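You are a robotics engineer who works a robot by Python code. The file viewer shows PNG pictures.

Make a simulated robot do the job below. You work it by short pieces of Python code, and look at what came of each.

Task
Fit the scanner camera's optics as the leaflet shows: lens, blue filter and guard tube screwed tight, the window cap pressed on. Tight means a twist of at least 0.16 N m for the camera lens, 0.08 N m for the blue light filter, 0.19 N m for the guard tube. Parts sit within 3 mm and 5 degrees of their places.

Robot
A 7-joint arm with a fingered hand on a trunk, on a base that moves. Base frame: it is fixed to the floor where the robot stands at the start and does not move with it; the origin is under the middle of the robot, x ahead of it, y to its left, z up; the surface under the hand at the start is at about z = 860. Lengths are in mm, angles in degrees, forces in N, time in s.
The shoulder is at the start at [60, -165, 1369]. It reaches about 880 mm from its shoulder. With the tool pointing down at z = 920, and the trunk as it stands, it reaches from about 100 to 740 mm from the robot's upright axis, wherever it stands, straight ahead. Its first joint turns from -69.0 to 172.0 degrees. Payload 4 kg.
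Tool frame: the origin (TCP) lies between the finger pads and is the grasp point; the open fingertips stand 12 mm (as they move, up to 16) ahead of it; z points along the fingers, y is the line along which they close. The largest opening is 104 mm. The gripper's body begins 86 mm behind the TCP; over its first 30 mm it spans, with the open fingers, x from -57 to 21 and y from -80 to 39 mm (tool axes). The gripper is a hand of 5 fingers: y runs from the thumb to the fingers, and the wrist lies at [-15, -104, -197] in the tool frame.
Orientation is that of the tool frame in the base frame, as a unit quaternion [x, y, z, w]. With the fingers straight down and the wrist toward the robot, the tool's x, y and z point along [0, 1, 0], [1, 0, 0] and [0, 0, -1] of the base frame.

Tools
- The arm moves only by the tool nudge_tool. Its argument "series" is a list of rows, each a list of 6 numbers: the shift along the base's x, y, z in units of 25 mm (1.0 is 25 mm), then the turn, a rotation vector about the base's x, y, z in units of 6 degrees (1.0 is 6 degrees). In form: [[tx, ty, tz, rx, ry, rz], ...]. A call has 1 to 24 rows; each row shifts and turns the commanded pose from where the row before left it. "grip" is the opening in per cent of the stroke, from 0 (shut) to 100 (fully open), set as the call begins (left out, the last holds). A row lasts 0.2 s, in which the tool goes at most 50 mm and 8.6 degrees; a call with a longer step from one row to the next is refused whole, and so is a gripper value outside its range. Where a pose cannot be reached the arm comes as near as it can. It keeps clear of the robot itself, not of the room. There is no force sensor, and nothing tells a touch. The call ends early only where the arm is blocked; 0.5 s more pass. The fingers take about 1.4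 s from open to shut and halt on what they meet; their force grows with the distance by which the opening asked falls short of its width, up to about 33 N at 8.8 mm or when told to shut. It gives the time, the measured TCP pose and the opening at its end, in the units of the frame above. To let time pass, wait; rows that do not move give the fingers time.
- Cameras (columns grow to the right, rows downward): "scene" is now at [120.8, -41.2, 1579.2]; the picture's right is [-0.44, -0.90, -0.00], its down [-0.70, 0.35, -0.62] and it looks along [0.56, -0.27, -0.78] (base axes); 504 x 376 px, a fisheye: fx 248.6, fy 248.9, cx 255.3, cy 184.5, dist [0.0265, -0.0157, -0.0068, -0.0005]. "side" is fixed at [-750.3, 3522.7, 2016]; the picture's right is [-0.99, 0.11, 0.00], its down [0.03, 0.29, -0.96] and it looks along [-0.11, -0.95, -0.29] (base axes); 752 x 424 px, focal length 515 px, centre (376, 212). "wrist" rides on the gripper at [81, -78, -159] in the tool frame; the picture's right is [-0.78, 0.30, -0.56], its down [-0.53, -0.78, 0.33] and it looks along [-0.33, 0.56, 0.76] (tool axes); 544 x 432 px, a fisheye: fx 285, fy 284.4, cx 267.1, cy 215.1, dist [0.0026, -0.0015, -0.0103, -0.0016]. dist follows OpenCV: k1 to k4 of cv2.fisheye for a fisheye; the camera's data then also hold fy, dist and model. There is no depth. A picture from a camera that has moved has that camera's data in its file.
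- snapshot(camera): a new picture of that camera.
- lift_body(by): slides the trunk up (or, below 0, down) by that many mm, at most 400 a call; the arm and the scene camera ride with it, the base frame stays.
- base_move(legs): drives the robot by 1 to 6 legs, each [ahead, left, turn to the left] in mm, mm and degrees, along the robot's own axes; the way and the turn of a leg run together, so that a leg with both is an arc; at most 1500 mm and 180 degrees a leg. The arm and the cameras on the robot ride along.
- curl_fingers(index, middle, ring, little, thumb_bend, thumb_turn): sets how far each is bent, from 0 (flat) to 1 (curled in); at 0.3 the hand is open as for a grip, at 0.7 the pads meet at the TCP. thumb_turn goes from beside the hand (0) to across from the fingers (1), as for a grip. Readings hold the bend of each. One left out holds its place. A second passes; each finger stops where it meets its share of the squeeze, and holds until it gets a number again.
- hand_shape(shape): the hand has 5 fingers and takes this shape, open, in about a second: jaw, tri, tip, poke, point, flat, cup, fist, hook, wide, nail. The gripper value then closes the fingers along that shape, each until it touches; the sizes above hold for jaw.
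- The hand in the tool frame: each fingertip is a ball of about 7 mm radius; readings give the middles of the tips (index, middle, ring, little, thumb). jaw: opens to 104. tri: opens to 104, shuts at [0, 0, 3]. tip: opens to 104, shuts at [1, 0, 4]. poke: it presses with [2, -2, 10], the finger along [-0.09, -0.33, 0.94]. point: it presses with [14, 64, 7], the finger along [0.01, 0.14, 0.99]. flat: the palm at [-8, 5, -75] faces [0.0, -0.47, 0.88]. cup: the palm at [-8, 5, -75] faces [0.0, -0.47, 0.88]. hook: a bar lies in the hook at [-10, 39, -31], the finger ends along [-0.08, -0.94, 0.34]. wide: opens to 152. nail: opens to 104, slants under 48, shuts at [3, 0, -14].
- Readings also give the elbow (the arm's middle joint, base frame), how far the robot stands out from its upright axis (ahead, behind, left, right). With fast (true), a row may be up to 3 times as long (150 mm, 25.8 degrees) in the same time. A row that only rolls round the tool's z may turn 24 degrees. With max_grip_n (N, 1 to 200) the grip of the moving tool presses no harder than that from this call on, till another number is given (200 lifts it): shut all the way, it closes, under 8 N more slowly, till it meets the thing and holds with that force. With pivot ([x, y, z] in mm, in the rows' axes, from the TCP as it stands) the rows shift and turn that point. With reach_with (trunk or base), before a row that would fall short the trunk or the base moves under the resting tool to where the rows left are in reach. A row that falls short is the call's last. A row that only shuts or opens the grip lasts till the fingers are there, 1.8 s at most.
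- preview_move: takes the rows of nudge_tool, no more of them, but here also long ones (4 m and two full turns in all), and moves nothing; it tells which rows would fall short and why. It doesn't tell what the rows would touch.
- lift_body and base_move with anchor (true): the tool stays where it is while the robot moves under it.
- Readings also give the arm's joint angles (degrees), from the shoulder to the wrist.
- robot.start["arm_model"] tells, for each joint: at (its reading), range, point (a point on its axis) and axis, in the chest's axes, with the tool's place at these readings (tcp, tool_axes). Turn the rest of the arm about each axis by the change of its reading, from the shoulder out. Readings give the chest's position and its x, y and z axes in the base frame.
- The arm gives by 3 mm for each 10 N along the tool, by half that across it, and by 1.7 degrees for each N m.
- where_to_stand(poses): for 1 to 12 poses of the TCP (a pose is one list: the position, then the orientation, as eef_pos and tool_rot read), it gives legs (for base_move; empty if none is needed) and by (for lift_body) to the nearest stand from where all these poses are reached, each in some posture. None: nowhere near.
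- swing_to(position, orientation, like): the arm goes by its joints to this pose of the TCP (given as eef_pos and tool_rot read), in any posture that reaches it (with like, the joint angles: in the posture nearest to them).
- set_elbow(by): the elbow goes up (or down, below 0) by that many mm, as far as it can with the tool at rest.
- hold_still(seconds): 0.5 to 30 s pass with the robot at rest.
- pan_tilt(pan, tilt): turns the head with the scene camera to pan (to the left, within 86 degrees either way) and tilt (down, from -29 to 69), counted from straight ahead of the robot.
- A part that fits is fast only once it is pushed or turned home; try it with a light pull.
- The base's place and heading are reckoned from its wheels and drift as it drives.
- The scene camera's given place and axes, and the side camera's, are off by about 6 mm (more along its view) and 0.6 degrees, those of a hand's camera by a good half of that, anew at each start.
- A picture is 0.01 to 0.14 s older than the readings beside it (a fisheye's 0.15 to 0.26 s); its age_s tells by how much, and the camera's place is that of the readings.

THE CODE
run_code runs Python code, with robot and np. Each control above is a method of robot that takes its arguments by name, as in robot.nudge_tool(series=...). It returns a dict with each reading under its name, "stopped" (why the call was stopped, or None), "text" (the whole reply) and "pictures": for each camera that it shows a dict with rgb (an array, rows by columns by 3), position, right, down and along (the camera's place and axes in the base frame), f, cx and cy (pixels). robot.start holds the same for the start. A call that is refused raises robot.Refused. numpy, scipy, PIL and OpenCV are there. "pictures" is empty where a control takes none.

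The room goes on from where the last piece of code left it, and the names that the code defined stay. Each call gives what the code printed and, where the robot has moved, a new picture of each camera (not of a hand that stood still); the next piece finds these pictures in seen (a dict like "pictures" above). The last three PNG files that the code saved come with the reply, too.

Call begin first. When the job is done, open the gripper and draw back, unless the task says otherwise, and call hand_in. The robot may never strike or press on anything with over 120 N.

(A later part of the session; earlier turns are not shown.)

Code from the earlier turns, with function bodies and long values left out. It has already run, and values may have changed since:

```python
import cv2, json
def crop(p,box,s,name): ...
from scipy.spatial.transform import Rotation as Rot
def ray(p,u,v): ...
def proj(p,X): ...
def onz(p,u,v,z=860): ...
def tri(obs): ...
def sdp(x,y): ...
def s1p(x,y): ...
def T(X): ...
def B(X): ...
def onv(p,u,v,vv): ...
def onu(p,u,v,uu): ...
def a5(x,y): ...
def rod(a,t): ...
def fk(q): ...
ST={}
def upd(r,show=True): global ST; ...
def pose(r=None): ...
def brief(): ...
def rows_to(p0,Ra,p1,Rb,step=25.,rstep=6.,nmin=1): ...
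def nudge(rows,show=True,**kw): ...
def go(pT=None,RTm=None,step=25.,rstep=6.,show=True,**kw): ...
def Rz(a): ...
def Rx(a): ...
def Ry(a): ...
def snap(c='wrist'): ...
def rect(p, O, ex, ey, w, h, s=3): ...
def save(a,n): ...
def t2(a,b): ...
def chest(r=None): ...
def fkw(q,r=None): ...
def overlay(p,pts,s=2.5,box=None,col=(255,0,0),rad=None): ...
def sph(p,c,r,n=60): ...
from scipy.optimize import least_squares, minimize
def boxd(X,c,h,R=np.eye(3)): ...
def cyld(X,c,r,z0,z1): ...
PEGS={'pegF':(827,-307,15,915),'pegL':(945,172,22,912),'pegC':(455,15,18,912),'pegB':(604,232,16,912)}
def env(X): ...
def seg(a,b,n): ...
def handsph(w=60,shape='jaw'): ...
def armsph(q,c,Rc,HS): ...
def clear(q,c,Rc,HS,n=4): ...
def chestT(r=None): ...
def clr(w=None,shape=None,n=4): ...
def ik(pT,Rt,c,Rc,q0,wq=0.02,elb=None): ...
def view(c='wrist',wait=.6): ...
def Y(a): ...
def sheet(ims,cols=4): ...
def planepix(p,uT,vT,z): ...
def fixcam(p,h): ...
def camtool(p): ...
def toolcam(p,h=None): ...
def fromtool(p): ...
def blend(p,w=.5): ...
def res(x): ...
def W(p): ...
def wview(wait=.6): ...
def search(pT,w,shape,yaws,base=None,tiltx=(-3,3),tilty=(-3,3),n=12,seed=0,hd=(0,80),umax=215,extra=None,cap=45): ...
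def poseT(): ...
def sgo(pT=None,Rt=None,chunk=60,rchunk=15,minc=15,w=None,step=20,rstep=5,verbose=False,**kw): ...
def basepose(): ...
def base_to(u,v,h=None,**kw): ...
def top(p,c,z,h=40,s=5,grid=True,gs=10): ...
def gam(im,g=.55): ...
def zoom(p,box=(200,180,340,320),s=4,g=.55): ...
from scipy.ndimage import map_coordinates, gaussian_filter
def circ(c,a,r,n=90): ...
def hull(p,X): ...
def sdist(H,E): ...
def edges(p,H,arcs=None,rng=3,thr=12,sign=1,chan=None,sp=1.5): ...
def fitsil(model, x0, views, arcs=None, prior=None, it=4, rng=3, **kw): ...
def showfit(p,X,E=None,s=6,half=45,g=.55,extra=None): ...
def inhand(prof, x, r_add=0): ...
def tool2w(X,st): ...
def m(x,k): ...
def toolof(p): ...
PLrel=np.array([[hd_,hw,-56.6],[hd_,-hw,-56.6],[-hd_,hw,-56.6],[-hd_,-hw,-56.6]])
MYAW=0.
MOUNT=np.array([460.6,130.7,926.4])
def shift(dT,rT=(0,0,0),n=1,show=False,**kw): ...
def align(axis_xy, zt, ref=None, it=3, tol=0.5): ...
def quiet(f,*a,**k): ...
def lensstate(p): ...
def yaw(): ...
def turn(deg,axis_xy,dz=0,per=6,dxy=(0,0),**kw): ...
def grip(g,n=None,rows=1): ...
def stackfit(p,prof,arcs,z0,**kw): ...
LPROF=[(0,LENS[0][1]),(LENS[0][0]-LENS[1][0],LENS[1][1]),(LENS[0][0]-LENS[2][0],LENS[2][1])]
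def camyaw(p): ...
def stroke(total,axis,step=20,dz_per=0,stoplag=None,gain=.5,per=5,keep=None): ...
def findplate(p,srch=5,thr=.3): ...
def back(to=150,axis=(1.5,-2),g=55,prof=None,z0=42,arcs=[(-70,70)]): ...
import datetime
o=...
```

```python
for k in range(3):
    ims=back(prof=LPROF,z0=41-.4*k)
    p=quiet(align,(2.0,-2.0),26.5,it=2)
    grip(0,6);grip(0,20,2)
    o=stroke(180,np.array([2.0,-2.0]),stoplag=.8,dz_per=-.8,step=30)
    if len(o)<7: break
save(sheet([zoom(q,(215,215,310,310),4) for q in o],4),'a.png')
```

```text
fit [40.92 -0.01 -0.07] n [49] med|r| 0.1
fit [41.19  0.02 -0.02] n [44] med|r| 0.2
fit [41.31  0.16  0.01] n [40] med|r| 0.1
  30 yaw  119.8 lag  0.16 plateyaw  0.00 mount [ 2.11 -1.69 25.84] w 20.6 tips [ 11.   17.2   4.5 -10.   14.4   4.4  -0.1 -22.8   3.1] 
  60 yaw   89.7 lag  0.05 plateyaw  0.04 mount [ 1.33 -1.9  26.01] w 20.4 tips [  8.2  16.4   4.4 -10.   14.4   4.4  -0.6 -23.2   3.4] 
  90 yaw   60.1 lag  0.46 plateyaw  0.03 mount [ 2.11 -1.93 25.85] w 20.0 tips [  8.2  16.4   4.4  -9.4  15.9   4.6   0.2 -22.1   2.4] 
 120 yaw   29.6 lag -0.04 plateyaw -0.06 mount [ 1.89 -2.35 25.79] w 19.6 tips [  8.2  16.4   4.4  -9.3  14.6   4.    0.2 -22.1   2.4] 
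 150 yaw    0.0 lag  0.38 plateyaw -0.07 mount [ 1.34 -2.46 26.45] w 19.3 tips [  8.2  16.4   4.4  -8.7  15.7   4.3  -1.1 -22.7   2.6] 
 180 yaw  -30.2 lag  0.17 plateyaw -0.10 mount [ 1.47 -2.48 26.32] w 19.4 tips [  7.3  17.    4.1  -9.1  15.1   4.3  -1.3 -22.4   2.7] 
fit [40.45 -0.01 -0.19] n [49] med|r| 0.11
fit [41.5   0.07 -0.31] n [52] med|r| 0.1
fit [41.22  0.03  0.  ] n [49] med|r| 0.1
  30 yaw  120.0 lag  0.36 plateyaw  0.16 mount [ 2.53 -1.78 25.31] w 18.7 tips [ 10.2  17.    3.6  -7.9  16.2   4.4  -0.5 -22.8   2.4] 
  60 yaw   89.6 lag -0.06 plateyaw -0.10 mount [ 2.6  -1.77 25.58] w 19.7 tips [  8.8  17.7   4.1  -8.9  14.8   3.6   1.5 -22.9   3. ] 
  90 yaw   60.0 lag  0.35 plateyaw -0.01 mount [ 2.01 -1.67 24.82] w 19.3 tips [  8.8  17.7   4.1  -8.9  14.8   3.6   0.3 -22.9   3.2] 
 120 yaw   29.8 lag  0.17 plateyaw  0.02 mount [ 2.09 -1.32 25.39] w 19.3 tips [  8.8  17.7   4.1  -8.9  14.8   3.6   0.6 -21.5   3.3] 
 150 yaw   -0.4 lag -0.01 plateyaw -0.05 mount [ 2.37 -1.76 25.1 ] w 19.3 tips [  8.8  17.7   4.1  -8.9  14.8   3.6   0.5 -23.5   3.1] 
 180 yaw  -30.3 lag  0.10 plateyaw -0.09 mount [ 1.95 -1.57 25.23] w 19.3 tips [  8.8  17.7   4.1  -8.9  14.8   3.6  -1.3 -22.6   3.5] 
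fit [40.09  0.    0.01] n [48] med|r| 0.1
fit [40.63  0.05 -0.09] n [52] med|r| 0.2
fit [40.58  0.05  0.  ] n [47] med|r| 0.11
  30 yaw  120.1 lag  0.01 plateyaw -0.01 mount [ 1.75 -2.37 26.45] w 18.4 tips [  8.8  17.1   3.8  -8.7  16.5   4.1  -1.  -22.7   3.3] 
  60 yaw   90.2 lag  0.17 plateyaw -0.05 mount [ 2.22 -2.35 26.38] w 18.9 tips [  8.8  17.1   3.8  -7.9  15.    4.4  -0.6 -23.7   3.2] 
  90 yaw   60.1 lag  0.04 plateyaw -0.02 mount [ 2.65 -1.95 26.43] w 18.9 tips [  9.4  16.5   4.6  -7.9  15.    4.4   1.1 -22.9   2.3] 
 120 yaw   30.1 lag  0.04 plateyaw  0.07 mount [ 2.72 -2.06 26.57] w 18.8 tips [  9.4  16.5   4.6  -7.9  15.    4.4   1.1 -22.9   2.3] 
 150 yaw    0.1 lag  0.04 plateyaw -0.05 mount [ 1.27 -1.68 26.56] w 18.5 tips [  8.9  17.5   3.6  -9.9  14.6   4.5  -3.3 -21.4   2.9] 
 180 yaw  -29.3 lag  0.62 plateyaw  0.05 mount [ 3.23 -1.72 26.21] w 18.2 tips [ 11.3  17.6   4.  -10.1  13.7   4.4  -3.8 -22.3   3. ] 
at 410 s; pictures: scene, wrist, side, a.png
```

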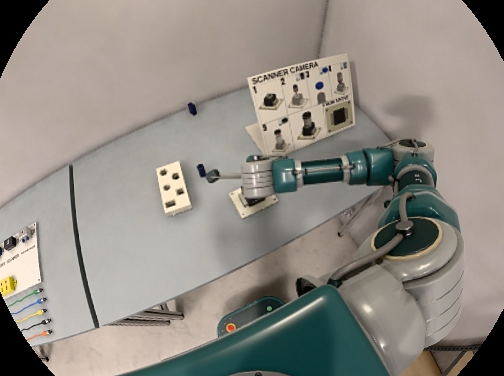

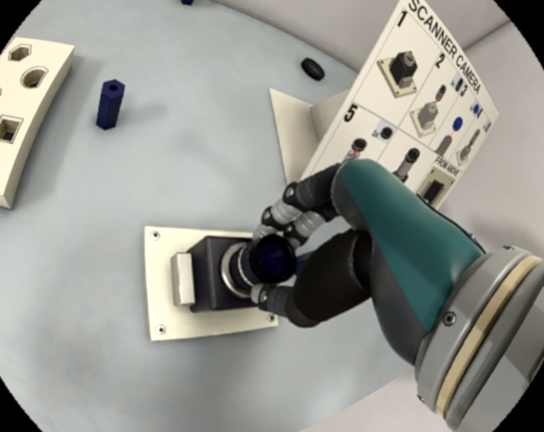

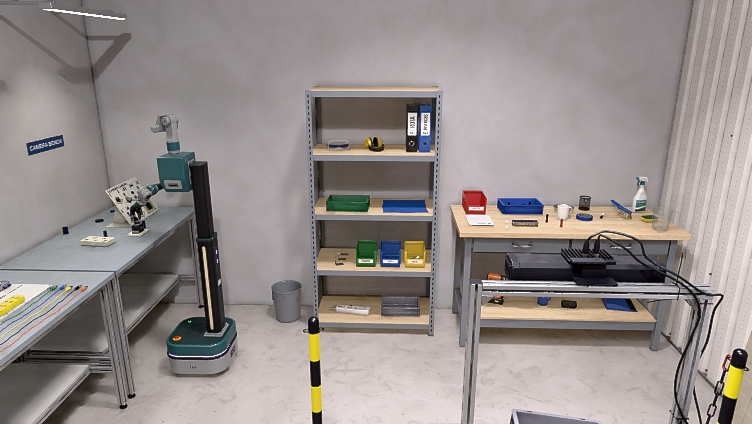

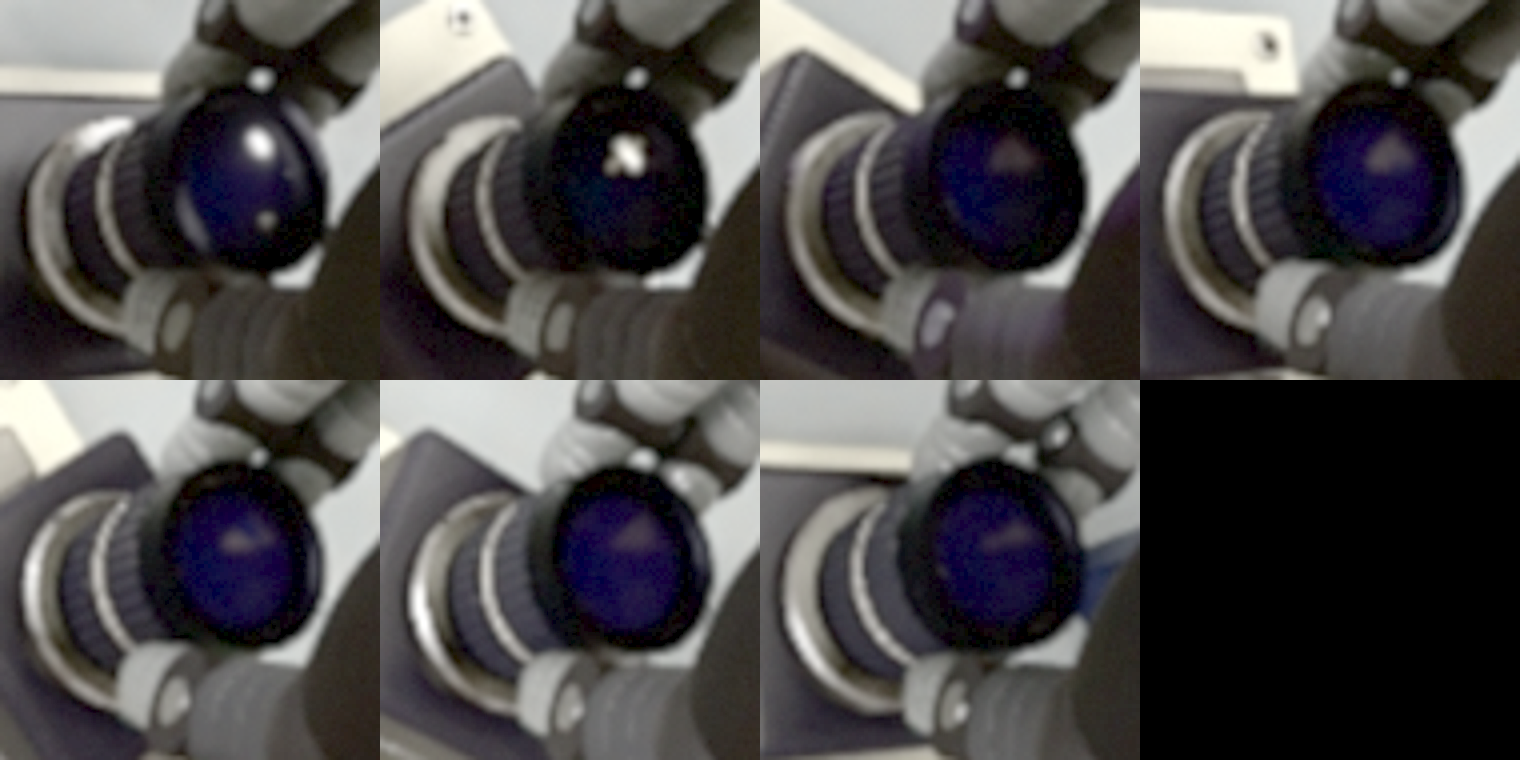

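```python
turn(8,(2,-2))
grip(55);y=yaw()
free=[];cum=0
turn(70,(2,-2),per=8); cum=70
p=wview();y0=camyaw(p)
for i in range(5):
    turn(8,(2,-2));p=wview(.5);free.append(camyaw(p)-(y0+8*(i+1)))
print('free',np.array(free),y0)
ybase=y0+40+np.mean(free+[0])
print(stackfit(p,LPROF,[(-70,70)],40)[0])
p=quiet(align,(2.0,-2.0),26.5,it=3)
print(ybase,camyaw(p))
grip(0,6);grip(0,20,2)
o=stroke(64,np.array([2.0,-2.0]),step=8,gain=.3,per=4)
save(sheet([zoom(q,(215,215,310,310),4,.45) for q in o],4),'a.png')
```

```text
free [ 0.19 -0.01  0.14  0.03  0.21] 48.109473153823465
fit [40.26  0.02 -0.02] n [51] med|r| 0.1
[40.26  0.02 -0.02]
88.20252665025272 88.39785440894141
   8 yaw   80.5 lag  0.24 plateyaw -0.08 mount [ 2.03 -2.91 26.49] w 19.2 tips [  9.7  16.    4.2  -7.9  14.8   4.   -2.5 -23.6   3.5] 
  16 yaw   72.4 lag  0.15 plateyaw -0.01 mount [ 2.7  -2.83 25.81] w 18.1 tips [  9.3  15.5   5.1  -7.9  14.8   4.   -2.  -22.8   4.2] 
  24 yaw   64.6 lag  0.35 plateyaw  0.04 mount [ 4.75 -2.4  26.21] w 16.9 tips [  8.9  16.8   5.6  -9.6  12.5   4.2  -3.  -21.5   2.9] 
  32 yaw   56.7 lag  0.45 plateyaw -0.07 mount [ 7.62 -1.95 25.97] w 16.1 tips [  7.3  18.5   5.1  -8.5  10.4   3.3  -2.6 -20.5   2.3] 
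  40 yaw   48.4 lag  0.15 plateyaw -0.05 mount [ 8.51 -2.5  25.92] w 16.7 tips [  7.5  17.    5.6  -8.5  10.4   3.3  -2.7 -19.9   1.6] 
  48 yaw   39.9 lag -0.43 plateyaw  0.10 mount [ 7.32 -2.71 26.07] w 16.0 tips [  8.4  17.5   5.   -8.7  11.    3.4  -7.7 -18.    1.8] 
  56 yaw   32.0 lag -0.28 plateyaw -0.18 mount [ 5.97 -3.36 25.71] w 15.9 tips [  8.5  16.8   5.5  -8.5  12.3   2.4 -10.8 -17.3   1.1] 
  64 yaw   24.5 lag  0.18 plateyaw -0.05 mount [ 4.42 -3.46 25.93] w 16.0 tips [  9.1  15.8   4.1  -8.2  13.8   3.2 -12.9 -15.2  -0.1]
at 439 s; pictures: scene, wrist, side, a.png
```

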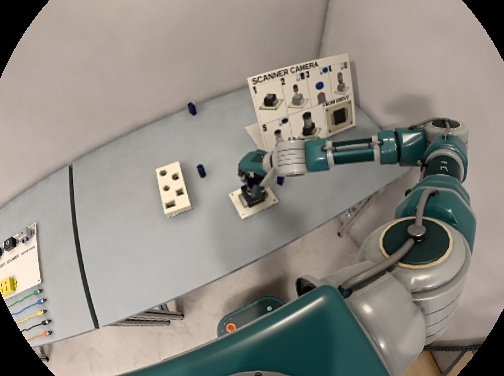

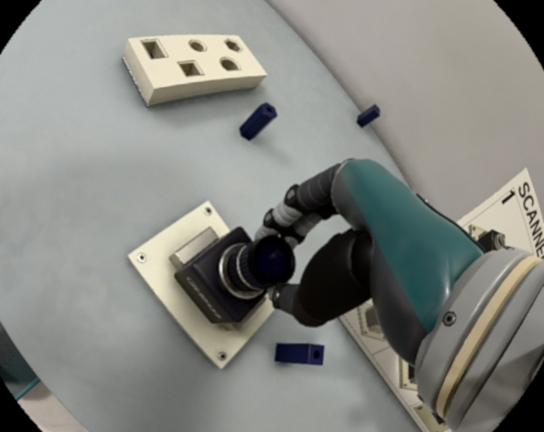

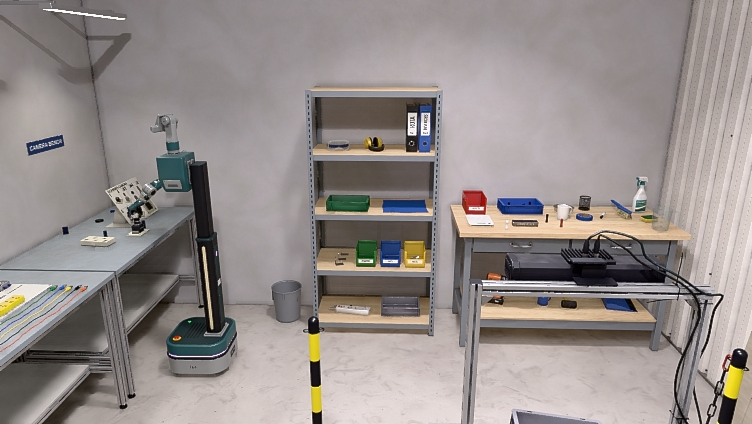

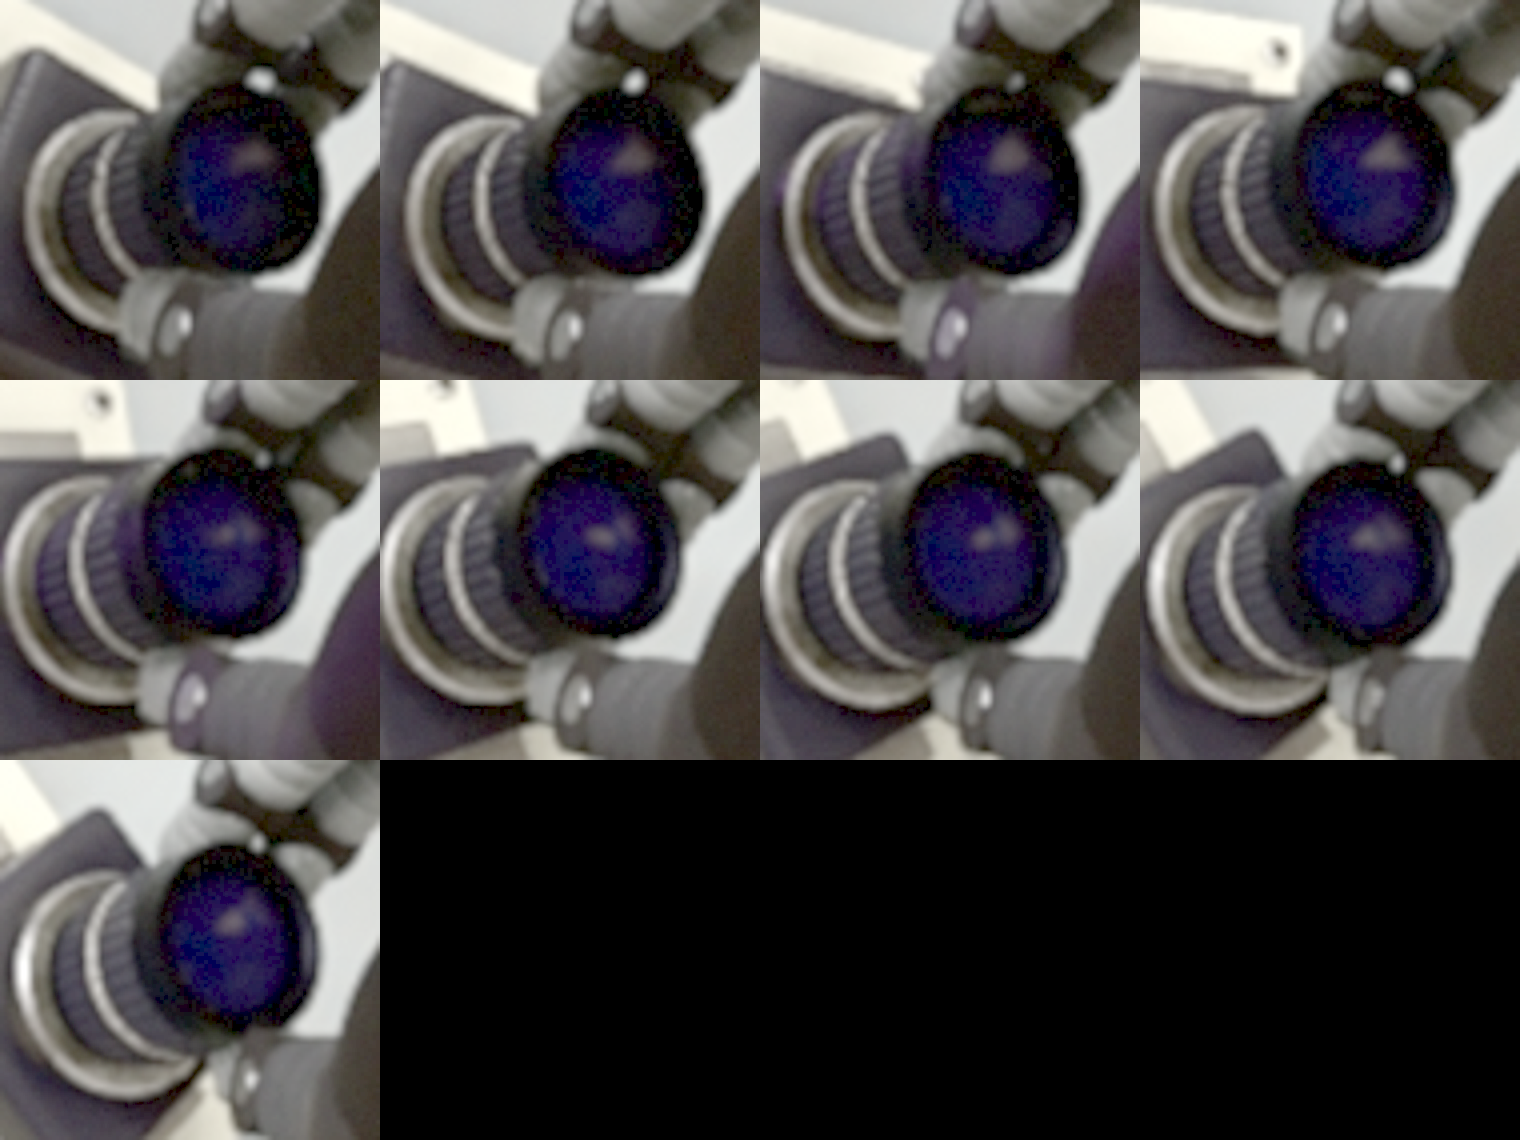

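```python
HM=np.zeros((432,544),np.uint8)
cv2.fillPoly(HM,[np.array([(205,230),(255,180),(340,145),(380,150),(490,240),(544,240),(544,432),(400,432),(400,375),(365,320),(300,350),(215,335)])],255)
def relpose(a,b):
    ga,gb=[cv2.cvtColor(p['rgb'],cv2.COLOR_RGB2GRAY).astype(np.float32) for p in (a,b)]
    def nrm(g): return np.clip(128+250*(gaussian_filter(g,.7)-gaussian_filter(g,5))/(gaussian_filter(g,5)+40),0,255).astype(np.uint8)
    ga,gb=nrm(ga),nrm(gb)
    yy,xx=np.mgrid[:432,:544];mask=((HM==0)&(np.hypot(xx-267,yy-215)<255)).astype(np.uint8)
    f=cv2.goodFeaturesToTrack(ga,150,.04,6,mask=mask)[:,0]
    X=[];uv=[]
    for u,v in f:
        d=T(ray(a,u,v));o=T(a['position'])
        if d[2]>-.1: continue
        P=o+d*(875-o[2])/d[2]
        n=np.array([.866,0,-.5]);Pl=o+d*((np.array([563,0,860])-o)@n)/(d@n)
        if -410<Pl[1]<15 and 860<Pl[2]<1120 and d@n>0: P=Pl
        elif not(285<P[0]<980 and -500<P[1]<730): continue
        if np.hypot(P[0]-MOUNT[0],P[1]-MOUNT[1])<60: continue
        X.append(B(P));uv.append((u,v))
    X=np.array(X);uv=np.array(uv,np.float32)
    g0=proj(b,X).astype(np.float32)
    g,st,_=cv2.calcOpticalFlowPyrLK(ga,gb,uv[:,None],g0[:,None].copy(),winSize=(13,13),maxLevel=1,flags=cv2.OPTFLOW_USE_INITIAL_FLOW);g=g[:,0];ok=st[:,0]>0
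    tp,tR=toolof(a);tp=B(tp)
    def cam(x):
        q=dict(a);R=Rot.from_rotvec(np.radians(B(x[3:]))).as_matrix();q['position']=tp+B(x[:3])+R@(a['position']-tp)
        for k in ('right','down','along'): q[k]=R@a[k]
        return q
    s=least_squares(lambda x:(proj(cam(x),X[ok])-g[ok]).ravel(),np.zeros(6),loss='cauchy',f_scale=.2)
    sd=np.sqrt(np.diag(np.linalg.inv(s.jac.T@s.jac)))*.15
    print('  rel (tool axes) shift',tR.T@s.x[:3],'rot(bench axes)',s.x[3:],'n',ok.sum(),'med',np.median(np.abs(s.fun)).round(2),'sd yaw',sd[5].round(3))
    return s.x
pa=wview();print(poseT()[0],camyaw(pa));grip(55);pb=wview();print(poseT()[0],camyaw(pb),ST['fingertips'])
relpose(pa,pb)
print(stackfit(pb,LPROF,[(-70,70)],40)[0])
```

```text
[467.02 128.03 952.6 ] 24.47343179920511
[457.59 134.54 953.1 ] 24.379686980685268 [[9.0, 35.7, 3.6], [-8.0, 35.5, 4.4], [-24.4, -7.4, -56.6], [-37.3, -7.6, -61.7], [0.1, -37.6, 3.3]]
  rel (tool axes) shift [ 7.61 -4.53 -0.93] rot(bench axes) [0.13 0.76 0.06] n 54 med 0.14 sd yaw 0.021
fit [40.08 -0.01 -0.02] n [36] med|r| 0.1
[40.08 -0.01 -0.02]
at 442 s; pictures: scene, wrist, side
```

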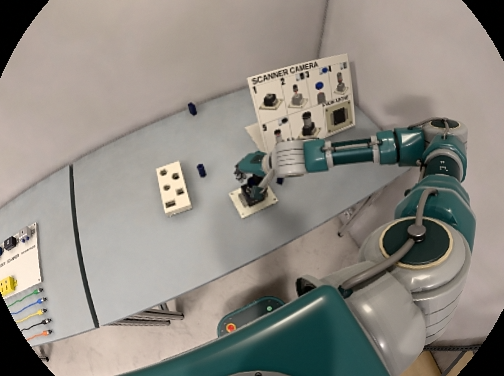

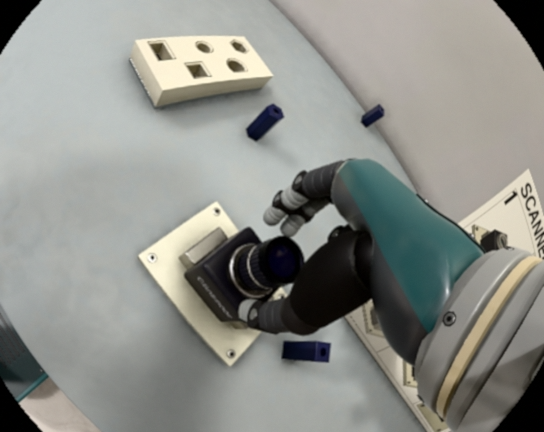

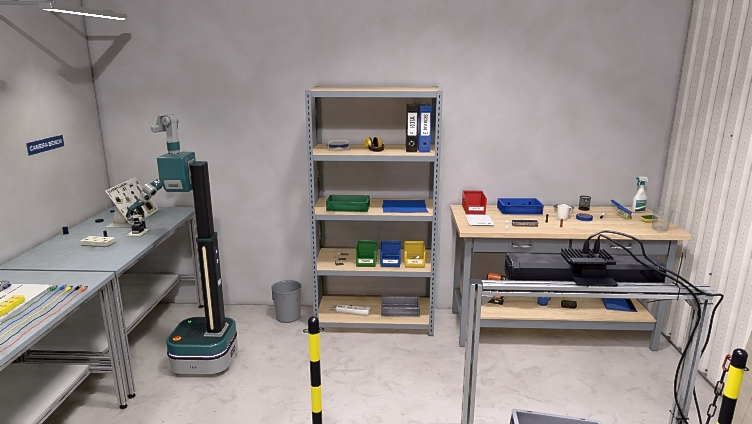

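```python
def unwrap(p,c,r,z0,z1,a0=None,span=60,s=4,sz=8):
    cp=T(p['position']);ac=np.degrees(np.arctan2(cp[1]-c[1],cp[0]-c[0]))
    a=np.arange(round(ac)-span,round(ac)+span,1/s);zs=np.arange(z1,z0,-1/sz)
    A,Zz=np.meshgrid(np.radians(a),zs);X=np.stack([c[0]+r*np.cos(A),c[1]+r*np.sin(A),c[2]+Zz],-1)
    uv=proj(p,B(X)).astype(np.float32);return a,cv2.remap(p['rgb'],uv[...,0],uv[...,1],cv2.INTER_CUBIC)
def ribs(p,r=16.7,bands=((6,12),(17,23)),N=None,span=38,c=None):
    c=quiet(findplate,p)[:3] if c is None else c;out=[]
    for z0,z1 in bands:
        a,im=unwrap(p,c,r,z0,z1,span=span);g=im.astype(float).mean(2).mean(0);g=(g-gaussian_filter(g,24))*np.hanning(len(g))
        Ns=np.arange(24,70) if N is None else np.array([N]);F=np.array([(g*np.exp(-1j*n*np.radians(a))).sum()/len(g)*4 for n in Ns]);i=np.abs(F).argmax()
        out.append((int(Ns[i]),round(float(abs(F[i])),1),round(float((-np.degrees(np.angle(F[i]))/Ns[i])%(360/Ns[i])),1)))
    return out
ims=[]
for p in o+[pb]:
    c=quiet(findplate,p)[:3];a,im=unwrap(p,c,16.7,2,28);ims.append(gam(im,.45));print(round(camyaw(p)),ribs(p))
save(sheet(ims,3),'a.png')
```

```text
88 [(32, 0.9, 5.7), (34, 2.7, 5.3)]
81 [(32, 1.0, 6.6), (24, 1.6, 5.1)]
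72 [(32, 1.8, 6.5), (24, 1.4, 8.2)]
65 [(32, 1.7, 8.3), (24, 3.7, 1.8)]
57 [(33, 2.5, 2.4), (38, 1.5, 0.4)]
48 [(34, 2.2, 8.5), (38, 1.6, 6.6)]
40 [(34, 2.1, 9.3), (25, 3.4, 13.1)]
32 [(34, 1.7, 9.8), (25, 2.0, 2.7)]
24 [(34, 1.7, 10.6), (33, 4.8, 6.5)]
24 [(34, 1.8, 9.8), (25, 2.2, 11.9)]
at 442 s; pictures: a.png
```

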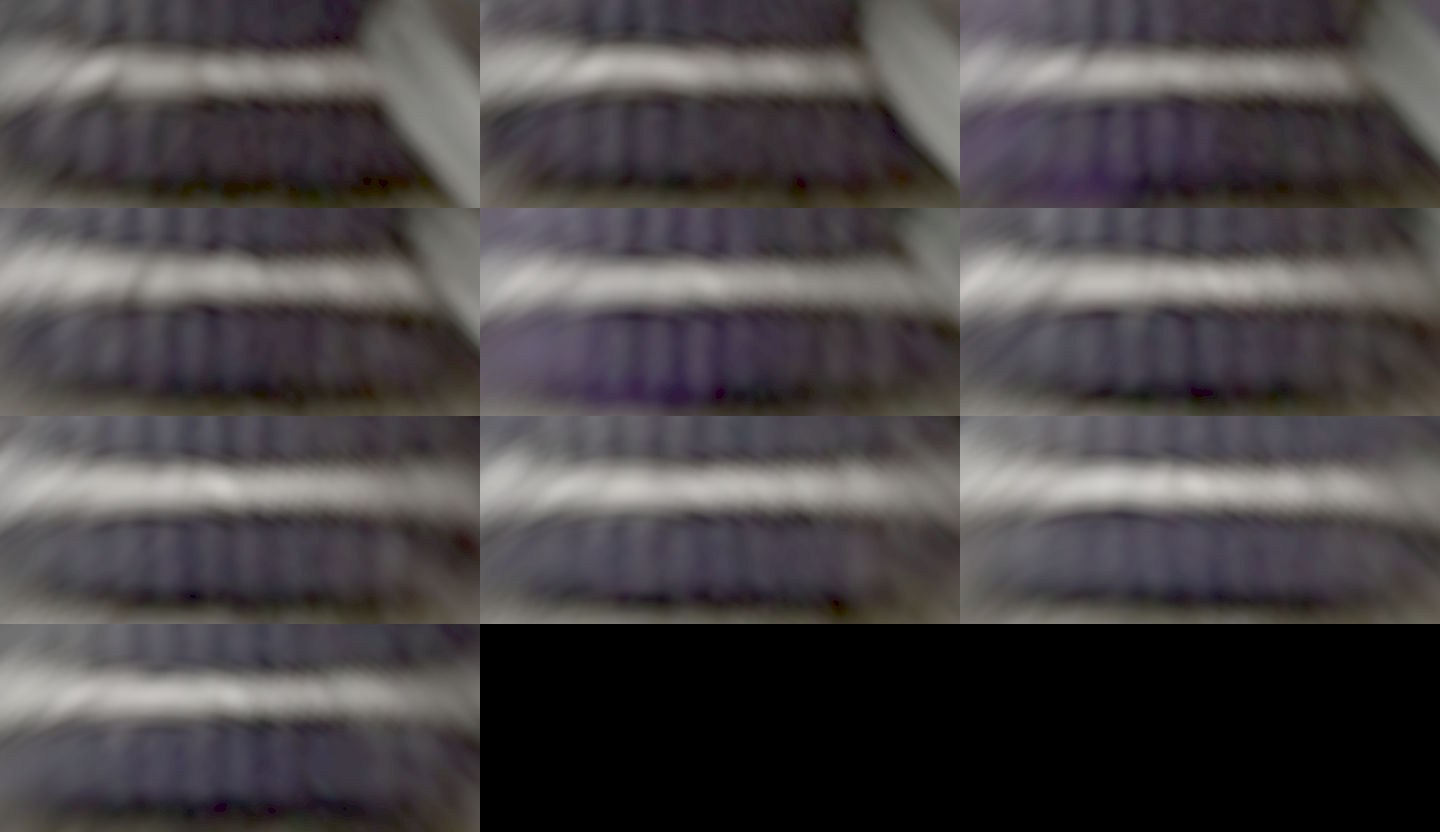

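```python
for N in (32,33,34,35,36):
    print(N,[ribs(p,bands=((6,12),),N=N)[0][2] for p in o+[pb]],[ribs(p,bands=((21,27),),N=N)[0][2] for p in o+[pb]])
```

```text
32 [5.7, 6.6, 6.5, 8.3, 7.8, 8.8, 10.2, 0.2, 1.3, 0.7] [4.6, 6.5, 6.8, 7.7, 7.7, 8.6, 10.5, 10.9, 1.4, 1.0]
33 [1.1, 1.7, 1.5, 3.0, 2.4, 3.2, 4.3, 5.1, 6.1, 5.4] [10.7, 1.5, 1.6, 2.5, 2.2, 2.9, 4.4, 4.6, 6.2, 5.7]
34 [7.3, 7.7, 7.3, 8.6, 7.8, 8.5, 9.3, 9.8, 10.6, 9.8] [6.0, 7.3, 7.3, 8.2, 7.6, 8.0, 9.4, 9.2, 0.0, 10.2]
35 [2.8, 3.0, 2.4, 3.6, 2.6, 3.1, 3.6, 3.9, 4.5, 3.7] [1.6, 2.6, 2.4, 3.1, 2.4, 2.5, 3.7, 3.3, 4.5, 4.1]
36 [8.4, 8.4, 7.8, 8.7, 7.7, 8.1, 8.3, 8.4, 8.8, 8.0] [7.4, 8.0, 7.6, 8.4, 7.4, 7.3, 8.3, 7.7, 8.8, 8.3]
at 442 s; pictures: none, as the robot has not moved
```

```python
turn(36,(2,-2),per=8)
def trial(dxy=(0,0),tw=0,F=20,axis=(2.,-2.),zt=26.5,g=50,ref=None,ribN=36):
    p=quiet(align,axis,zt,it=3,tol=.7)
    grip(0,6);grip(0,F,2)
    tR=poseT()[1];d=tR@np.array([dxy[0],dxy[1],0])
    if tw: turn(-tw,axis,per=4,dxy=d[:2])
    elif np.any(d): shift(d,n=2)
    a=wview(.7);ma=quiet(findplate,a);tp,tR=toolof(a);tips=np.array(ST['fingertips'])[[0,1,4]]
    grip(g);b=wview(.7)
    print('trial',dxy,tw,F,'mount',tR.T@(ma[:3]-tp),'tips',tips[:,:2].ravel(),'ribs',ribs(b,bands=((6,12),(21,27)),N=ribN) if ribN else '')
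    x=relpose(a,b)
    if tw: turn(tw,axis,per=8,dxy=-d[:2])
    elif np.any(d): shift(-d)
    return np.r_[tR.T@x[:3],x[3:]]
TR=[trial(d) for d in ((0,0),(3,0),(-3,0),(0,3),(0,-3))]
TW=[trial(tw=t) for t in (8,16)]
```

```text
trial (0, 0) 0 20 mount [ 1.84 -1.46 25.97] tips [  8.2  18.  -10.4  15.4   0.5 -23.5] ribs [(36, 1.5, 8.4), (36, 2.0, 7.9)]
  rel (tool axes) shift [-0.07  0.16 -0.42] rot(bench axes) [-0.   -0.   -0.03] n 62 med 0.04 sd yaw 0.012
trial (3, 0) 0 20 mount [ 0.69 -1.16 26.56] tips [  8.4  17.3 -10.   16.9  -0.5 -22.7] ribs [(36, 1.6, 8.5), (36, 2.0, 8.4)]
  rel (tool axes) shift [ 2.51  1.07 -1.02] rot(bench axes) [0.09 0.1  0.07] n 64 med 0.07 sd yaw 0.016
trial (-3, 0) 0 20 mount [ 2.14 -0.62 25.84] tips [  9.1  18.3 -10.5  15.5  -0.6 -22.4] ribs [(36, 1.6, 8.8), (36, 1.6, 8.4)]
  rel (tool axes) shift [-2.05  0.99 -0.55] rot(bench axes) [-0.04 -0.16 -0.04] n 56 med 0.07 sd yaw 0.015
trial (0, 3) 0 20 mount [ 3.29 -2.73 25.85] tips [ 10.3  17.2  -9.4  13.8  -0.5 -23.5] ribs [(36, 1.3, 8.7), (36, 1.6, 8.1)]
  rel (tool axes) shift [-0.12  2.66 -0.08] rot(bench axes) [ 0.16 -0.2   0.15] n 56 med 0.09 sd yaw 0.015
trial (0, -3) 0 20 mount [ 2.52 -1.95 26.32] tips [ 10.   17.4  -9.5  14.7  -0.1 -23.7] ribs [(36, 2.0, 7.4), (36, 2.5, 7.1)]
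  rel (tool axes) shift [ 0.24 -2.56  0.19] rot(bench axes) [-0.26  0.2   0.04] n 58 med 0.06 sd yaw 0.014
trial (0, 0) 8 20 mount [ 2.77 -1.74 25.19] tips [  8.8  18.5  -9.2  16.   -2.6 -21.3] ribs [(36, 2.7, 8.6), (36, 3.3, 8.9)]
  rel (tool axes) shift [-0.62  0.62 -0.32] rot(bench axes) [-0.   -0.11 -0.15] n 59 med 0.06 sd yaw 0.014
trial (0, 0) 16 20 mount [ 0.93 -1.8  26.57] tips [  8.7  17.7  -9.8  15.8  -4.6 -21.7] ribs [(36, 2.6, 7.9), (36, 2.8, 8.1)]
  rel (tool axes) shift [-0.83 -0.68 -0.23] rot(bench axes) [-0.12  0.11 -0.46] n 61 med 0.07 sd yaw 0.014
at 508 s; pictures: scene, wrist, side
```

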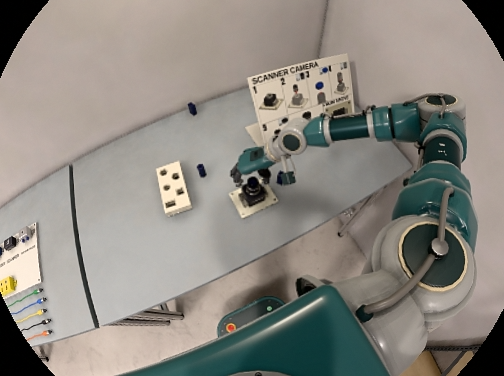

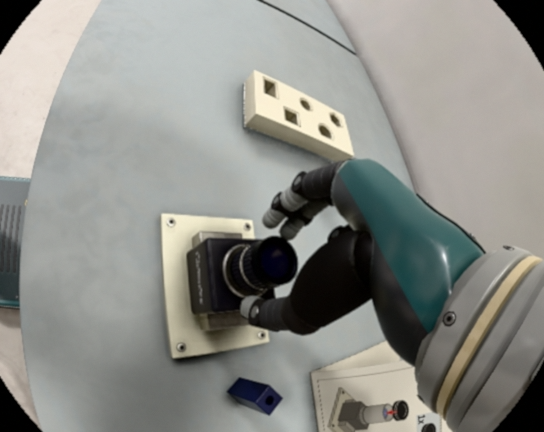

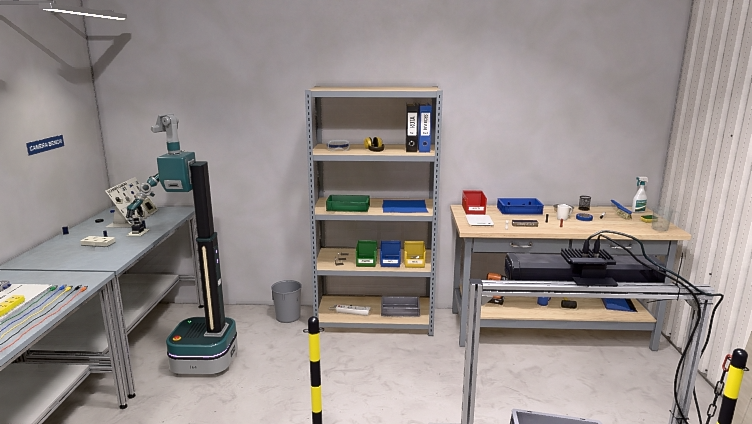

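```python
TW.append(trial(tw=20,F=28))
p=wview();print(stackfit(p,LPROF,[(-70,70)],40)[0],ribs(p,bands=((6,12),(21,27)),N=36))
```

```text
trial (0, 0) 20 28 mount [ 1.56 -2.29 26.21] tips [  8.4  16.1  -9.9  14.   -5.  -21.5] ribs [(36, 1.7, 7.8), (36, 2.4, 7.7)]
  rel (tool axes) shift [-1.56  0.52 -0.03] rot(bench axes) [-0.18 -0.02 -0.54] n 58 med 0.06 sd yaw 0.013
fit [39.78  0.01 -0.27] n [50] med|r| 0.14
[39.78  0.01 -0.27] [(36, 1.7, 8.7), (36, 2.3, 8.2)]
at 518 s; pictures: scene, wrist, side
```

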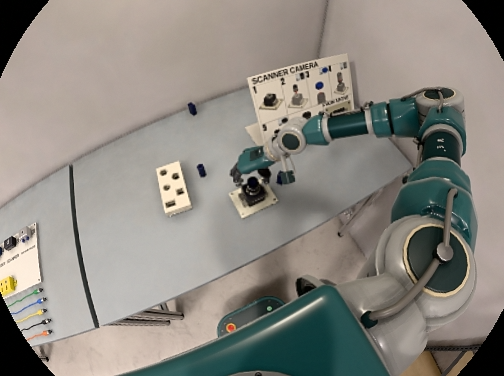

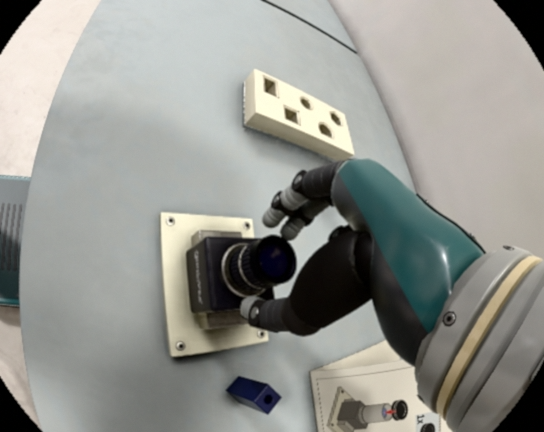

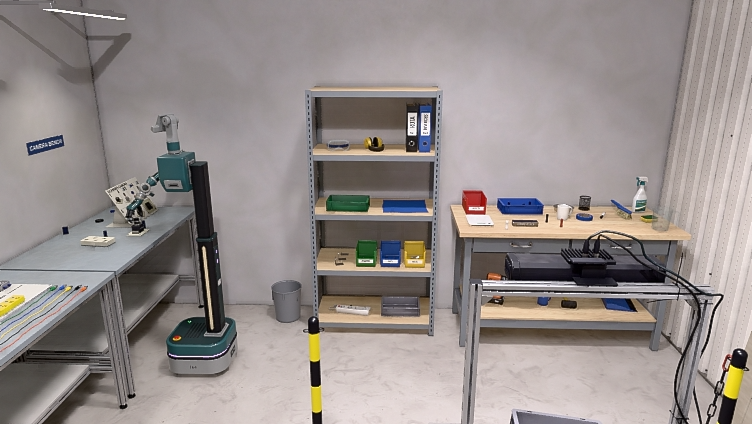

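```python
shift([0,0,60],n=6)
sgo([470,130,1250],Y(20),chunk=130,rchunk=25)
PEGS['stack']=(461,130,38,967)
def family(pT,Rt,c,hd,HS,n=30,seed=0):
    rng=np.random.default_rng(seed);Rc=Rz(hd);out=[]
    for i in range(n):
        q0=np.array([rng.uniform(-40,140),rng.uniform(30,130),rng.uniform(-145,-10),50,rng.uniform(-160,160),rng.uniform(-60,60),rng.uniform(-160,160)])
        q,e=ik(np.array(pT,float),Rt,c,Rc,q0,wq=.001)
        if e<1:
            el=c+Rc@fk(q)[2][3];cl=clear(q,c,Rc,HS,40);arm=[x for x in cl if x[0].split('-')[0] in('fore','elbow','upper','wrist')][0]
            out.append((el[2],q,el,arm))
    out.sort(key=lambda o:-o[0]);return out
HS=handsph(50,'tri')
for bu,bv,hd,cz in [(200,-80,80,1369),(200,-20,80,1369),(200,-120,85,1369),(200,-80,85,1300)]:
    print('stand',bu,bv,hd,cz);c=np.array([bu,bv,cz])+Rz(hd)@[0,-6,0]
    for z,q,el,arm in [o for o in family([895,-344,871],Y(-64),c,hd,HS) if o[1][5]<0][::2][:7]: print('   ',q.round(),el.round(),arm)
```

```text
t 523.1 stop None | tcpT [ 468.44  128.66 1250.6 ] zT [-0.002, -0.003, -1.0] yT [0.936, 0.352, -0.003] w 52.0 q [104.1, 76.1, -89.2, 129.4, 80.4, -68.7, 36.7] elbT [ 175.   -165.87 1395.5 ] chestz 1369.9 base [62.2, 316.7, -8.2]
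   clr [('fing-gL', 229), ('fing-leaf', 248), ('palm-gL', 251), ('palm-leaf', 276)]
stand 200 -80 80 1369
    [-24.  86. -88.  61. 115. -10. 121.] [ 703. -126. 1329.] ('elbow-gL', 27)
    [ -10.   86. -104.   61.  120.   -9.  118.] [ 704. -121. 1327.] ('elbow-gL', 28)
    [   5.   85. -121.   61.  128.   -7.  112.] [ 705. -114. 1324.] ('elbow-gL', 28)
    [  25.   83. -147.   61.  156.   -5.   90.] [ 706. -100. 1316.] ('elbow-gL', 27)
    [ 110.  131. -147.   61.   50.  -50.  110.] [ 598. -289. 1281.] ('fore-gR', -6)
    [ 132.  147. -120.   61.   22.  -64.   87.] [ 536. -281. 1180.] ('fore-leaf', -44)
stand 200 -20 80 1369
    [-53.  78. -59.  51. 140. -10.  90.] [ 687. -109. 1310.] ('elbow-gL', 22)
    [-39.  79. -79.  51. 164.  -8.  72.] [ 690.  -96. 1304.] ('elbow-gL', 17)
    [ -15.   79. -112.   51. -153.   -9.   39.] [ 693.  -76. 1291.] ('elbow-gL', 13)
    [   0.   76. -136.   51. -126.  -12.   20.] [ 694.  -60. 1277.] ('elbow-gL', 10)
    [   6.   75. -147.   51. -115.  -14.   15.] [ 693.  -52. 1269.] ('elbow-gL', 8)
    [ 118.  139. -136.   51.   44.  -49.   93.] [ 568. -239. 1244.] ('fore-leaf', -22)
    [ 132.  147. -113.   51.   22.  -57.   77.] [ 537. -219. 1179.] ('fore-leaf', -43)
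stand 200 -120 85 1369
    [-17.  85. -99.  63. 125.  -8. 118.] [ 705. -120. 1327.] ('elbow-gL', 29)
    [170.  95.  73.  63. 128.  -8. 115.] [ 705. -118. 1326.] ('elbow-gL', 29)
    [   7.   85. -126.   63.  141.   -6.  105.] [ 705. -110. 1322.] ('elbow-gL', 28)
    [  21.   83. -144.   63.  164.   -5.   86.] [ 705. -100. 1316.] ('elbow-gL', 27)
    [ 109.  134. -145.   63.   49.  -53.  113.] [ 602. -308. 1281.] ('fore-gR', -8)
    [ 125.  147. -124.   63.   28.  -65.   96.] [ 550. -311. 1203.] ('fore-leaf', -44)
stand 200 -80 85 1300
    [  80.  126. -147.   69.   71.  -38.  118.] [ 634. -248. 1318.] ('fore-leaf', 19)
    [   7.   93. -132.   69. -154.   -5.   37.] [ 708.  -77. 1301.] ('elbow-gL', 26)
    [ 170.   88.   64.   69. -144.   -6.   29.] [ 708.  -74. 1298.] ('elbow-gL', 26)
    [  95.  138. -134.   69.   55.  -53.  108.] [ 587. -295. 1266.] ('fore-leaf', -9)
    [ 110.  147. -121.   69.   40.  -64.   95.] [ 547. -307. 1198.] ('fore-leaf', -44)
at 523 s; pictures: scene, wrist, side
```

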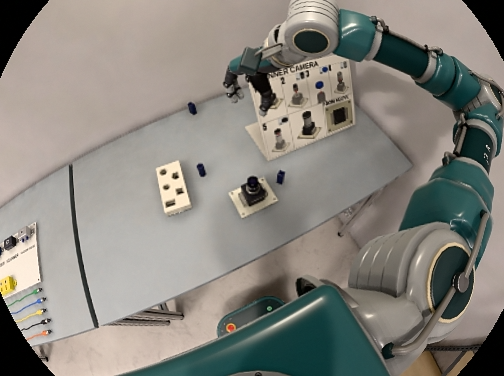

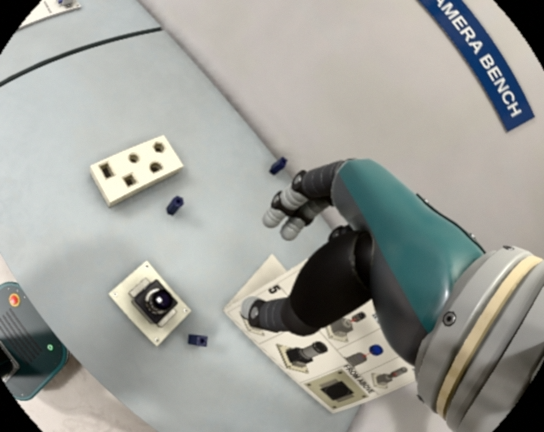

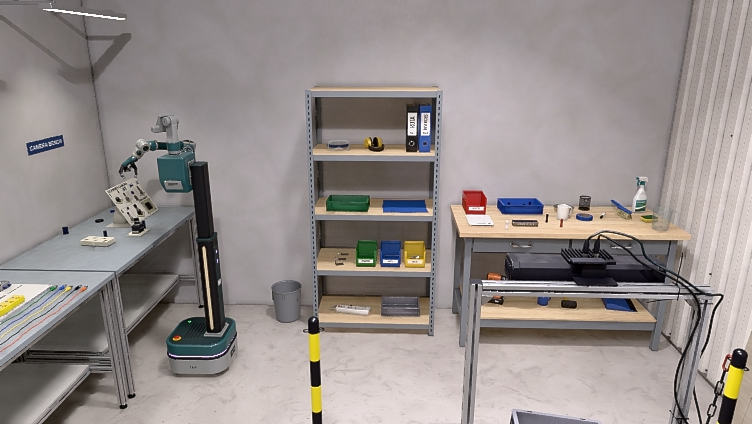

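```python
_env=env
def env(X):
    d=_env(X)
    for n in('gL','gR'): d[n]=np.maximum(d[n],X[...,2]-1095)
    return d
for bu,bv,hd,cz in [(200,-80,80,1250),(200,-120,85,1250),(200,-120,75,1280),(210,-140,88,1280),(210,-140,88,1220)]:
  for yw in (-64,):
    print('stand',bu,bv,hd,cz,yw);c=np.array([bu,bv,cz])+Rz(hd)@[0,-6,0]
    for z,q,el,arm in [o for o in family([895,-344,871],Y(yw),c,hd,HS,n=50) if o[1][5]<0 and o[3][1]>20][::2][:6]: print('   ',q.round(),el.round(),arm)
```

```text
stand 200 -80 80 1250 -64
    [  29.  110. -127.   78.   95.  -19.  124.] [ 683. -165. 1334.] ('fore-leaf', 37)
    [  50.  117. -132.   78.   82.  -30.  123.] [ 658. -218. 1332.] ('fore-leaf', 29)
    [   9.  106. -117.   78.  111.  -11.  117.] [ 696. -127. 1326.] ('fore-leaf', 40)
    [   2.  105. -113.   78.  119.   -9.  111.] [ 699. -118. 1323.] ('fore-leaf', 40)
    [ -11.  104. -106.   78.  140.   -6.   94.] [ 704. -101. 1315.] ('fore-leaf', 41)
    [ -20.  104. -100.   78.  164.   -5.   73.] [ 706.  -91. 1310.] ('fore-leaf', 41)
stand 200 -120 85 1250 -64
    [  48.  117. -134.   80.   85.  -29.  126.] [ 667. -216. 1338.] ('fore-leaf', 33)
    [  50.  119. -134.   80.   83.  -30.  126.] [ 663. -225. 1337.] ('fore-leaf', 31)
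    [  12.  106. -122.   80.  113.  -11.  118.] [ 697. -130. 1328.] ('fore-leaf', 40)
    [  62.  124. -134.   80.   75.  -39.  123.] [ 643. -264. 1324.] ('fore-leaf', 24)
    [  -8.  104. -110.   80.  145.   -6.   93.] [ 703. -102. 1316.] ('fore-leaf', 41)
    [ -26.  103.  -98.   80. -164.   -5.   47.] [ 706.  -82. 1304.] ('fore-leaf', 40)
stand 200 -120 75 1280 -64
    [  20.  106. -108.   81.   81.  -28.  136.] [ 688. -221. 1350.] ('fore-leaf', 40)
    [  0. 105. -95.  81.  87. -22. 137.] [ 697. -193. 1350.] ('fore-leaf', 43)
    [170.  75.  92.  81.  89. -20. 137.] [ 701. -179. 1348.] ('fore-leaf', 44)
    [  36.  108. -116.   81.   77.  -33.  134.] [ 678. -246. 1347.] ('fore-leaf', 37)
    [  49.  110. -123.   81.   73.  -38.  132.] [ 667. -270. 1341.] ('fore-leaf', 33)
    [  61.  114. -127.   81.   69.  -44.  129.] [ 653. -295. 1329.] ('fore-leaf', 27)
stand 210 -140 88 1280 -64
    [  50.  113. -143.   79.   83.  -24.  135.] [ 691. -200. 1348.] ('fore-leaf', 41)
    [  53.  115. -143.   79.   82.  -26.  134.] [ 687. -209. 1348.] ('fore-leaf', 40)
    [  67.  123. -141.   79.   72.  -38.  129.] [ 662. -263. 1338.] ('fore-leaf', 31)
    [   3.  100. -120.   79.  118.   -6.  122.] [ 714. -110. 1326.] ('fore-leaf', 45)
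    [ -13.   99. -108.   79.  150.   -3.   93.] [ 716.  -95. 1318.] ('fore-leaf', 45)
    [ -28.   99.  -97.   79. -164.   -3.   50.] [ 717.  -85. 1311.] ('fore-leaf', 44)
stand 210 -140 88 1220 -64
    [  42.  122. -130.   85.   85.  -29.  127.] [ 668. -219. 1339.] ('fore-leaf', 33)
    [  45.  124. -130.   85.   84.  -31.  127.] [ 664. -228. 1337.] ('fore-leaf', 32)
    [  10.  111. -122.   85.  115.  -10.  117.] [ 699. -125. 1326.] ('fore-leaf', 41)
    [   2.  110. -118.   85.  130.   -7.  105.] [ 702. -110. 1320.] ('fore-leaf', 41)
    [  -5.  109. -115.   85.  152.   -6.   86.] [ 705.  -97. 1314.] ('fore-leaf', 41)
    [ -19.  107. -106.   85. -150.   -6.   33.] [ 708.  -76. 1300.] ('fore-leaf', 40)
at 523 s; pictures: none, as the robot has not moved
```

```python
sgo([300,-60,1150],Y(0),chunk=120)
sgo([200,-80,990],Y(0),chunk=100);pa=wview()
sgo([110,-130,1040],Y(0),chunk=100);pb=wview()
crop(pa,(0,0,544,432),2,'a.png');crop(pb,(0,0,544,432),2,'b.png')
```

```text
t 528.8 stop None | tcpT [ 300.05  -59.8  1149.5 ] zT [0.003, 0.0, -1.0] yT [1.0, -0.003, 0.003] w 52.0 q [100.3, 129.8, -100.6, 140.6, 75.1, -57.2, 14.3] elbT [-121.22 -116.19 1331.6 ] chestz 1370.1 base [62.2, 316.7, -8.2]
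   clr [('fing-stack', 250), ('fing-pegC', 255), ('thumb-stack', 285), ('thumb-pegC', 289)]
t 531.9 stop None | tcpT [199.08 -80.75 988.8 ] zT [-0.01, 0.001, -1.0] yT [1.0, 0.004, -0.01] w 51.8 q [88.1, 136.9, -133.9, 129.2, 54.0, -19.2, 6.1] elbT [-162.17  -85.83 1374.7 ] chestz 1385.6 base [62.2, 316.7, -8.2]
   clr [('fing-pegC', 223), ('palm-pegC', 246), ('fing-stack', 251), ('palm-stack', 263)]
t 534.7 stop None | tcpT [ 108.93 -128.44 1039.7 ] zT [0.0, 0.0, -1.0] yT [1.0, 0.001, 0.0] w 51.8 q [37.8, 135.3, -118.5, 126.3, 59.5, 22.2, 11.9] elbT [ -69.39  -93.71 1544.6 ] chestz 1371.4 base [62.2, 316.7, -8.2]
   clr [('wrist-right', 313), ('palm-right', 320), ('fore-right', 323), ('fing-right', 324)]
at 535 s; pictures: scene, wrist, side, a.png, b.png
```

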